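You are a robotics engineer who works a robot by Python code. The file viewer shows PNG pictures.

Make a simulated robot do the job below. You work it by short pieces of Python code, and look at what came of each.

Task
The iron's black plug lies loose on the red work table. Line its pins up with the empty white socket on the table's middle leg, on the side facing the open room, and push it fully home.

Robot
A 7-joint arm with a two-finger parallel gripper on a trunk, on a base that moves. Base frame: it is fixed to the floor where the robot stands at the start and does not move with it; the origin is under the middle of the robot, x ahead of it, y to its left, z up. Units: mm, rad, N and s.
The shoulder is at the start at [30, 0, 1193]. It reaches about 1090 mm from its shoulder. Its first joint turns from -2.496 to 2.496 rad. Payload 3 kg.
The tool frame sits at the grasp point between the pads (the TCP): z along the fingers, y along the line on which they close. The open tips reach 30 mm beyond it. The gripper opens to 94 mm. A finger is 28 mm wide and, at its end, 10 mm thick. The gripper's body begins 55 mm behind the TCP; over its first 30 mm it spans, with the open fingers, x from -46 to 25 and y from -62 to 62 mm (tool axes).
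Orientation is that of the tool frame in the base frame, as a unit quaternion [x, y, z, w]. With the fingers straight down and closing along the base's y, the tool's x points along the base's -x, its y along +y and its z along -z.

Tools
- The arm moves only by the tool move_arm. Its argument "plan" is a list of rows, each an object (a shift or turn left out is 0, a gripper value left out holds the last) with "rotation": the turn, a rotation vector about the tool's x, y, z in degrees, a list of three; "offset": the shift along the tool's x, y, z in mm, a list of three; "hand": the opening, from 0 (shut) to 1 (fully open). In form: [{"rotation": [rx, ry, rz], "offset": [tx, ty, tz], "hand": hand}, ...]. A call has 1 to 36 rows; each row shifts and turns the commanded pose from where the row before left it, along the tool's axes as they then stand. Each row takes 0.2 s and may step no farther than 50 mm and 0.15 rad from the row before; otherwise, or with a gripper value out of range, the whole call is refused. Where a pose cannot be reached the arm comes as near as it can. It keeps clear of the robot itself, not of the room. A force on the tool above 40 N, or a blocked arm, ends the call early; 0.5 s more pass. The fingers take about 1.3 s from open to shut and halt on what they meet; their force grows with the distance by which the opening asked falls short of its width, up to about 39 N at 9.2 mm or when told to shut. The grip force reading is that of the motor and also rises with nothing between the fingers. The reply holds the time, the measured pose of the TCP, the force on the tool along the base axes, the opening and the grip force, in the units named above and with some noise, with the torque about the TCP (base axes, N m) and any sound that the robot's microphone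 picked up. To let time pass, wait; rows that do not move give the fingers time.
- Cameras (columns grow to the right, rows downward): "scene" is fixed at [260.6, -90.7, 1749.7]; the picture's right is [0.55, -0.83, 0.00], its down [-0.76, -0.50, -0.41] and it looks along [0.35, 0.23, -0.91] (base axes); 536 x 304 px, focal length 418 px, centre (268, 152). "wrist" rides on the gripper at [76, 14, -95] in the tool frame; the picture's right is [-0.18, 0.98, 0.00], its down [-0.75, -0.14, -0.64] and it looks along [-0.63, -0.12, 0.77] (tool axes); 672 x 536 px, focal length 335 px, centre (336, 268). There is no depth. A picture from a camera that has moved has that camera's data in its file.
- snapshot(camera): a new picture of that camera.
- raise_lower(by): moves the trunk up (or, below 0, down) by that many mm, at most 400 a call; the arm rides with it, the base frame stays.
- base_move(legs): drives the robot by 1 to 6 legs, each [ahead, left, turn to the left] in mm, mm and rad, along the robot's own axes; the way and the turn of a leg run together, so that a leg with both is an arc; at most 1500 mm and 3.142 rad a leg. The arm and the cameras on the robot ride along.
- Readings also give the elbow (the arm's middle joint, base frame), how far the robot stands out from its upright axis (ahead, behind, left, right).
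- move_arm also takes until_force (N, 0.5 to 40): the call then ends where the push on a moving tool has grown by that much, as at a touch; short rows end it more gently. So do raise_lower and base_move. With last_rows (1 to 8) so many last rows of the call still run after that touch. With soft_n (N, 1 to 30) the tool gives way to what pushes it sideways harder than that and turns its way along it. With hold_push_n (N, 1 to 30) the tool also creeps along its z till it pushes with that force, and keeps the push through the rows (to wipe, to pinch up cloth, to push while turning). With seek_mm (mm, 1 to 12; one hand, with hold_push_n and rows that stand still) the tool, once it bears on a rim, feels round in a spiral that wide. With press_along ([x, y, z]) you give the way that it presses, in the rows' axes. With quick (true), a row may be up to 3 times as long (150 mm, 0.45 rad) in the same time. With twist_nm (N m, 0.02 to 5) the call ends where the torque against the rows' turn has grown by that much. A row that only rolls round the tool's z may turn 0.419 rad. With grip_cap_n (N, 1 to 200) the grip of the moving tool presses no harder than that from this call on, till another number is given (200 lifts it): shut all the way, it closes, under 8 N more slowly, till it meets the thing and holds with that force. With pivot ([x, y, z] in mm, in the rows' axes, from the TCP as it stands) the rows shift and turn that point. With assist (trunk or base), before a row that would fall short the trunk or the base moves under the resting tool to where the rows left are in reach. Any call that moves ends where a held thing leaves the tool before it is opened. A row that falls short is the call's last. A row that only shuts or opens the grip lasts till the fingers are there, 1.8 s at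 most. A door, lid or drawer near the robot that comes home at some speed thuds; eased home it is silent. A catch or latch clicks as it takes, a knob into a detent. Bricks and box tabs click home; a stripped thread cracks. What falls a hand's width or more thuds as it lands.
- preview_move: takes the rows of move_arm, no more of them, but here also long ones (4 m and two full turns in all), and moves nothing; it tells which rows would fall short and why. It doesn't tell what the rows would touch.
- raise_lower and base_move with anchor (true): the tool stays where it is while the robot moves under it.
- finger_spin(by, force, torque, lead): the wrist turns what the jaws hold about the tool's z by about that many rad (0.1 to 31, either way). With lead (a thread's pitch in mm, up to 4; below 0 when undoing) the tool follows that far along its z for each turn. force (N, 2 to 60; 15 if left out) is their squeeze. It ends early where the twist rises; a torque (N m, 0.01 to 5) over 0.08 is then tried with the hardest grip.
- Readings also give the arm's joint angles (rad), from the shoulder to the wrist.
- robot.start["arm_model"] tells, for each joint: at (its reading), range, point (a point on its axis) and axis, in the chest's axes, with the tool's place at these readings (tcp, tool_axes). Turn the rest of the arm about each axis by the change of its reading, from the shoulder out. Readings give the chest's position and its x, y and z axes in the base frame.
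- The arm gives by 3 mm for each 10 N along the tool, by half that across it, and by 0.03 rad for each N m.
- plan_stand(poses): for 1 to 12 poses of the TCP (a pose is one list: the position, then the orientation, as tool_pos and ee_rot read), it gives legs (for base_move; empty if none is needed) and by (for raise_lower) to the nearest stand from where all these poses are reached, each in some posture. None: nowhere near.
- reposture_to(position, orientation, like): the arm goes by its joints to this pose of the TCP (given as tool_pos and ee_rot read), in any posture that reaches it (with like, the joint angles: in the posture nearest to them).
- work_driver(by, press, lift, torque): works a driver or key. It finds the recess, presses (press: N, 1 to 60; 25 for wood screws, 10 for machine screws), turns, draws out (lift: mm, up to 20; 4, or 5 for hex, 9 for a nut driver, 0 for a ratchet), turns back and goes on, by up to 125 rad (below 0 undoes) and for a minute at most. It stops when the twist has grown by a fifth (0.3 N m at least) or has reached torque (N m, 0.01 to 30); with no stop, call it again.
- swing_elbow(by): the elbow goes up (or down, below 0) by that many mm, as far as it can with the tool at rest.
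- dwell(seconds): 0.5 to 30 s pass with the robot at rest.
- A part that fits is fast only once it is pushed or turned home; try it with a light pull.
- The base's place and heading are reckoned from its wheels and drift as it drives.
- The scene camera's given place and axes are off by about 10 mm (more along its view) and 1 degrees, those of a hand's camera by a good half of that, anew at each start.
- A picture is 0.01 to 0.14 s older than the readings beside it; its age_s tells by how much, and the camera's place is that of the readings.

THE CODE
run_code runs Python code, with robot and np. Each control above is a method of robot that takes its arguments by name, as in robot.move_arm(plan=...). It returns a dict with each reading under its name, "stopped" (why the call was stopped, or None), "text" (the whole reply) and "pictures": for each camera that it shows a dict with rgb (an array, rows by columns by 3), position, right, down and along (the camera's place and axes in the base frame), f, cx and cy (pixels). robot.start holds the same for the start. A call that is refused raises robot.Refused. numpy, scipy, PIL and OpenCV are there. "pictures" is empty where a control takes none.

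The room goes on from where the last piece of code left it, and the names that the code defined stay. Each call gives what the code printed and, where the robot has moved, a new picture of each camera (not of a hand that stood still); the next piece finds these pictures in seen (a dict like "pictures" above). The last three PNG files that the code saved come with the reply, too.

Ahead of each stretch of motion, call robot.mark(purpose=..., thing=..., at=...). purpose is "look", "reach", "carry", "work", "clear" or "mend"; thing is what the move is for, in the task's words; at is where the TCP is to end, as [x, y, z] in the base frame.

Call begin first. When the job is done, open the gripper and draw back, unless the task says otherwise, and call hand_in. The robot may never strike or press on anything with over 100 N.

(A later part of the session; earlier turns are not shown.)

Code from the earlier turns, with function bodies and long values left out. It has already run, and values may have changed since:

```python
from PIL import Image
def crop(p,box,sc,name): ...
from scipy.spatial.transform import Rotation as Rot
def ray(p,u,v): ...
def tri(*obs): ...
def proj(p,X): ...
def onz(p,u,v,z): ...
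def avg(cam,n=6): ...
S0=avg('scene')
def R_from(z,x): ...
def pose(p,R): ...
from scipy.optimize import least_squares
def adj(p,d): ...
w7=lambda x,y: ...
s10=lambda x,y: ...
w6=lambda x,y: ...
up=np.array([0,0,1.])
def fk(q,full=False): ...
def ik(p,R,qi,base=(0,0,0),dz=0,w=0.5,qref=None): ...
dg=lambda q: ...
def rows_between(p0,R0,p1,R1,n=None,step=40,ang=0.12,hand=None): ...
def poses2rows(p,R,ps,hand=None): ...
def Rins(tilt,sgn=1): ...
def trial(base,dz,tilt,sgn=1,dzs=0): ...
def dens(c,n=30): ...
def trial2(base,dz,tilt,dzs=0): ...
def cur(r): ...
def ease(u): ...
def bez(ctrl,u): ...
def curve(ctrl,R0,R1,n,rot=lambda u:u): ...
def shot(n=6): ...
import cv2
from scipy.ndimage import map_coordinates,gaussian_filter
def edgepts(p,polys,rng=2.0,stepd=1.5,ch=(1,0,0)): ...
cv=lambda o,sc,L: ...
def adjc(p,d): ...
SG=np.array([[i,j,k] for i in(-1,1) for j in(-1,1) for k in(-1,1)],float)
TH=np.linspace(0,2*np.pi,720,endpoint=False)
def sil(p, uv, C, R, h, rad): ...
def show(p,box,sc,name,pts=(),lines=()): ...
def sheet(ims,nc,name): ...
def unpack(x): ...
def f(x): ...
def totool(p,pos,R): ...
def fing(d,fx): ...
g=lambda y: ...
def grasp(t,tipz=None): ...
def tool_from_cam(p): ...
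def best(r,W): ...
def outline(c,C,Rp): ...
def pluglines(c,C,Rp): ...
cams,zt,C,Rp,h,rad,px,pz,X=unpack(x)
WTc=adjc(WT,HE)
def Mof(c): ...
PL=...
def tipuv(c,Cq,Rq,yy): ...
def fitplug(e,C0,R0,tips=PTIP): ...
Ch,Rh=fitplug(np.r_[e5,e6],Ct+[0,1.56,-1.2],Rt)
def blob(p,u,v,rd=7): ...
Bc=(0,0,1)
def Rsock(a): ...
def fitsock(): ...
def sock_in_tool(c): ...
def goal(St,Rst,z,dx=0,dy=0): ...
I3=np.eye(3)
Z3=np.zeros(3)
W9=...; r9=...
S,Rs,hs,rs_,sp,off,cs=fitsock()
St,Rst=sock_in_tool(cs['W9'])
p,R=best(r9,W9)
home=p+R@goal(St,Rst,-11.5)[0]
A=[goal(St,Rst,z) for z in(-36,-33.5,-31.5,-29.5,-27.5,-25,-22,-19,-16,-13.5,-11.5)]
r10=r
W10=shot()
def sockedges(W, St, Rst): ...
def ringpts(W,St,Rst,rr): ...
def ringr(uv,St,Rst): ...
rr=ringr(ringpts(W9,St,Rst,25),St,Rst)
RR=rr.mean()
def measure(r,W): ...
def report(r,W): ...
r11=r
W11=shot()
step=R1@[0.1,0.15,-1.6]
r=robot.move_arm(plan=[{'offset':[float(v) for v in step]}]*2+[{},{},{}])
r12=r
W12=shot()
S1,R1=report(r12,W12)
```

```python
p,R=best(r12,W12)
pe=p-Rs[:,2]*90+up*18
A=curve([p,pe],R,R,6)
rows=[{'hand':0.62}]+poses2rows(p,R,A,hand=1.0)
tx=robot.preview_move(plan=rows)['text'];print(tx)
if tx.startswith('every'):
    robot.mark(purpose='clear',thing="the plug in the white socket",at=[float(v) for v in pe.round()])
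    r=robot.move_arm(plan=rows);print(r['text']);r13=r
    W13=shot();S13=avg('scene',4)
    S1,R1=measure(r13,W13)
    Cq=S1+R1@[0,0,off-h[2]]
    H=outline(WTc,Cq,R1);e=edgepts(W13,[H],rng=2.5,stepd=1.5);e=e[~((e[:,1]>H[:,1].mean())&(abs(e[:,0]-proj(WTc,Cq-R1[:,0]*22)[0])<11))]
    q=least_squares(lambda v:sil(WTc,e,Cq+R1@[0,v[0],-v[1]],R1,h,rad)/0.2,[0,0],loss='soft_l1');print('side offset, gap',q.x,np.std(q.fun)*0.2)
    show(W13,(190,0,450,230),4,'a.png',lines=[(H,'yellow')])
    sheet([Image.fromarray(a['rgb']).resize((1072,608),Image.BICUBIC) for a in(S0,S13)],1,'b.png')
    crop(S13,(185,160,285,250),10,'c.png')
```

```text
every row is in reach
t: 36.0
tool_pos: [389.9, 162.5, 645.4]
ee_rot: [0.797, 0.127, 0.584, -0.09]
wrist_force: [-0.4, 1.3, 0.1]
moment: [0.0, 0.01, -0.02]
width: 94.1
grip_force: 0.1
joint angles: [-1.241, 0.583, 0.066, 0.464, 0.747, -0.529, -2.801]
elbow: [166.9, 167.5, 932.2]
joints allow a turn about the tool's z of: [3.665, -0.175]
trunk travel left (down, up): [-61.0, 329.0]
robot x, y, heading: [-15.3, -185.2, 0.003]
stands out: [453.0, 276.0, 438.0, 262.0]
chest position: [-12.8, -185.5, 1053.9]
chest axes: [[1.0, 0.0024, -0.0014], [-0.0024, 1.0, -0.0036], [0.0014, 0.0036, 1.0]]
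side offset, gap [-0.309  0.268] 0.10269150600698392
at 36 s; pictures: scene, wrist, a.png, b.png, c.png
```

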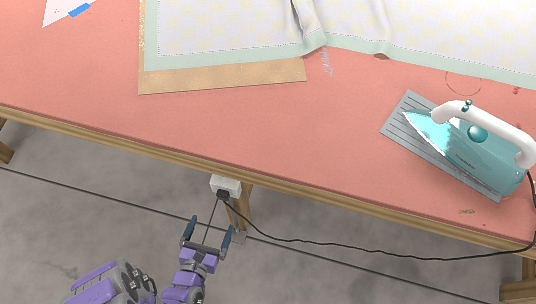

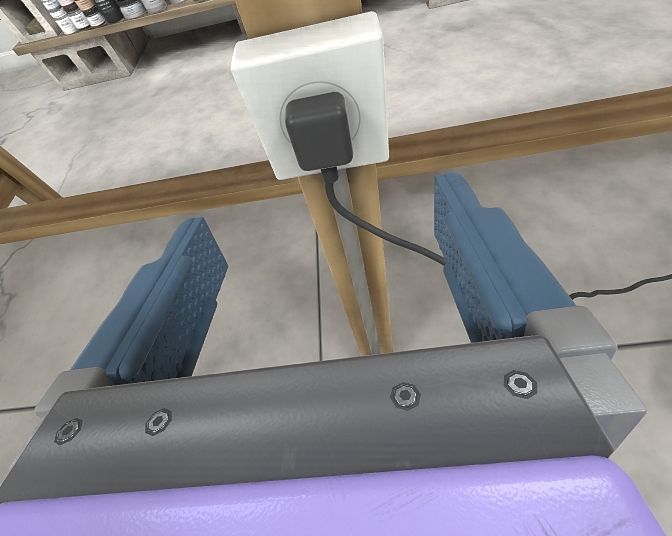

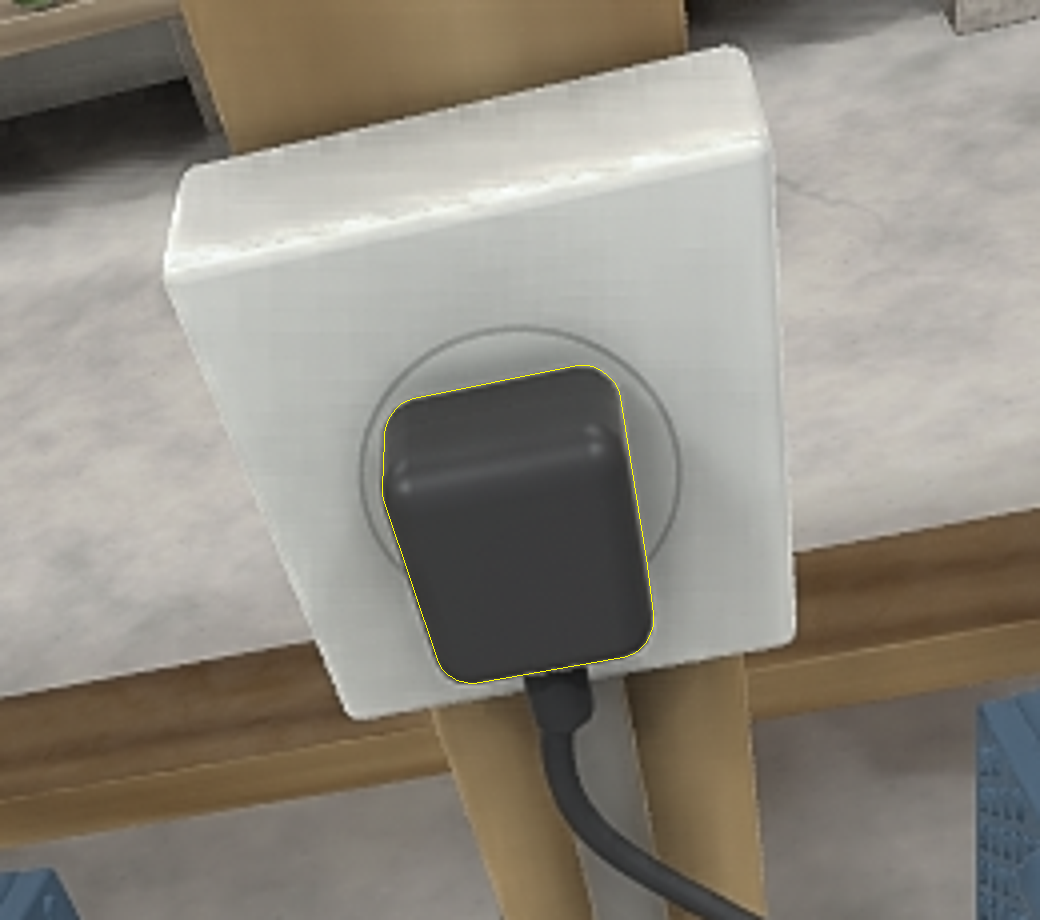

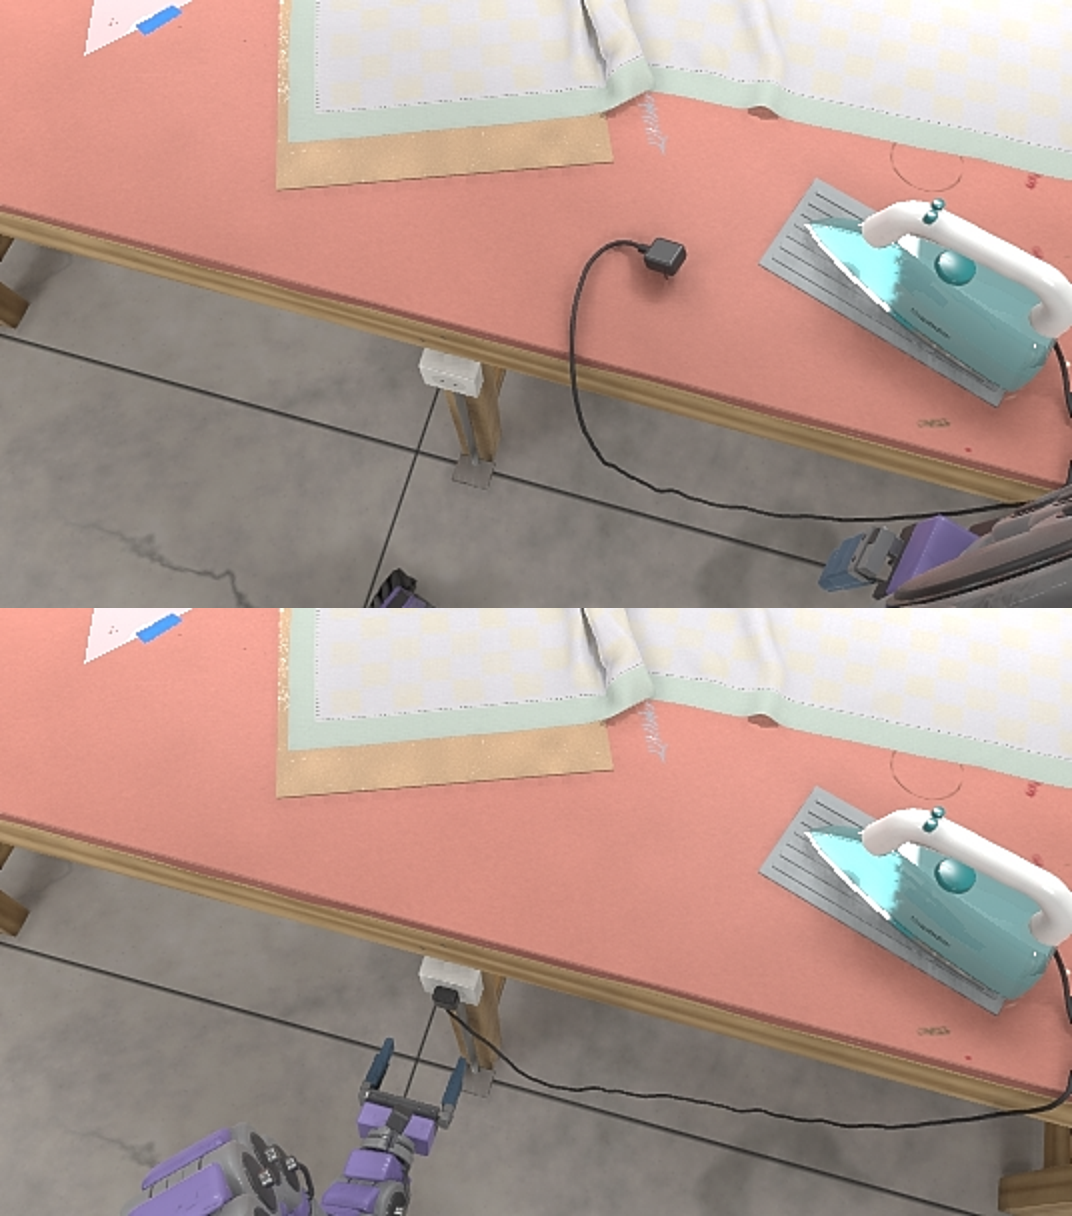

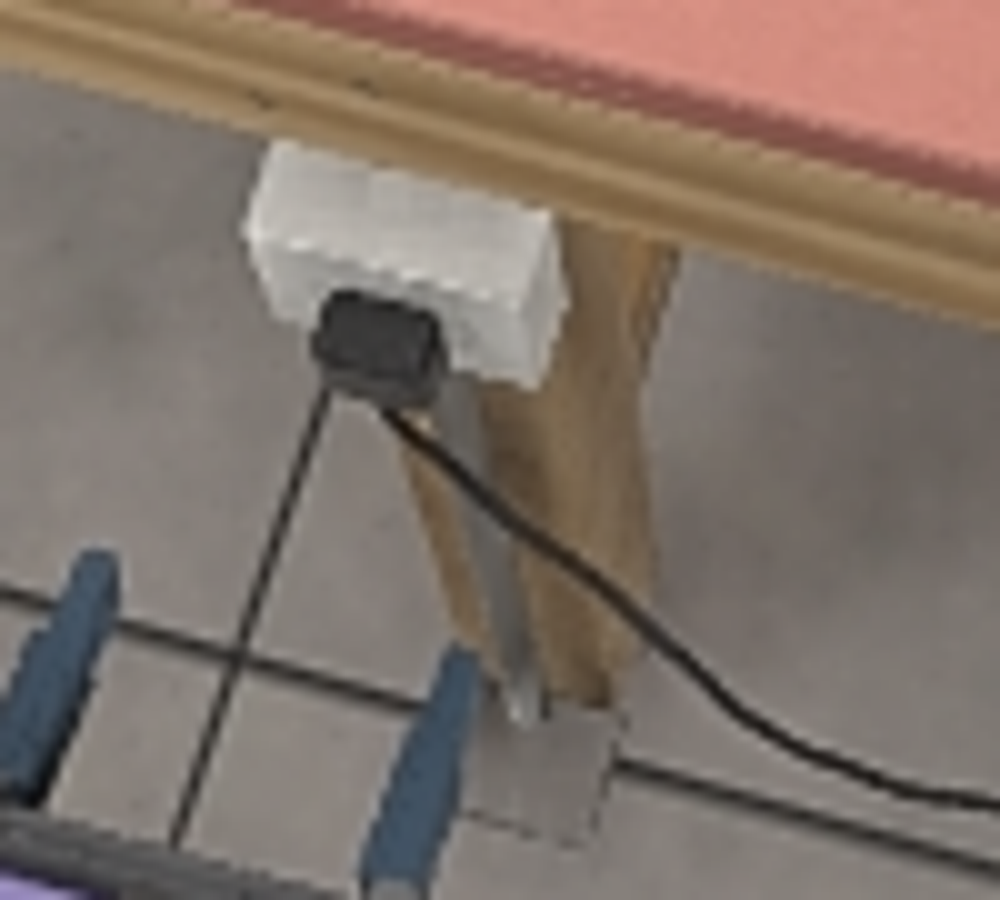

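Request:
hand_in()

```text
Handed in.
```

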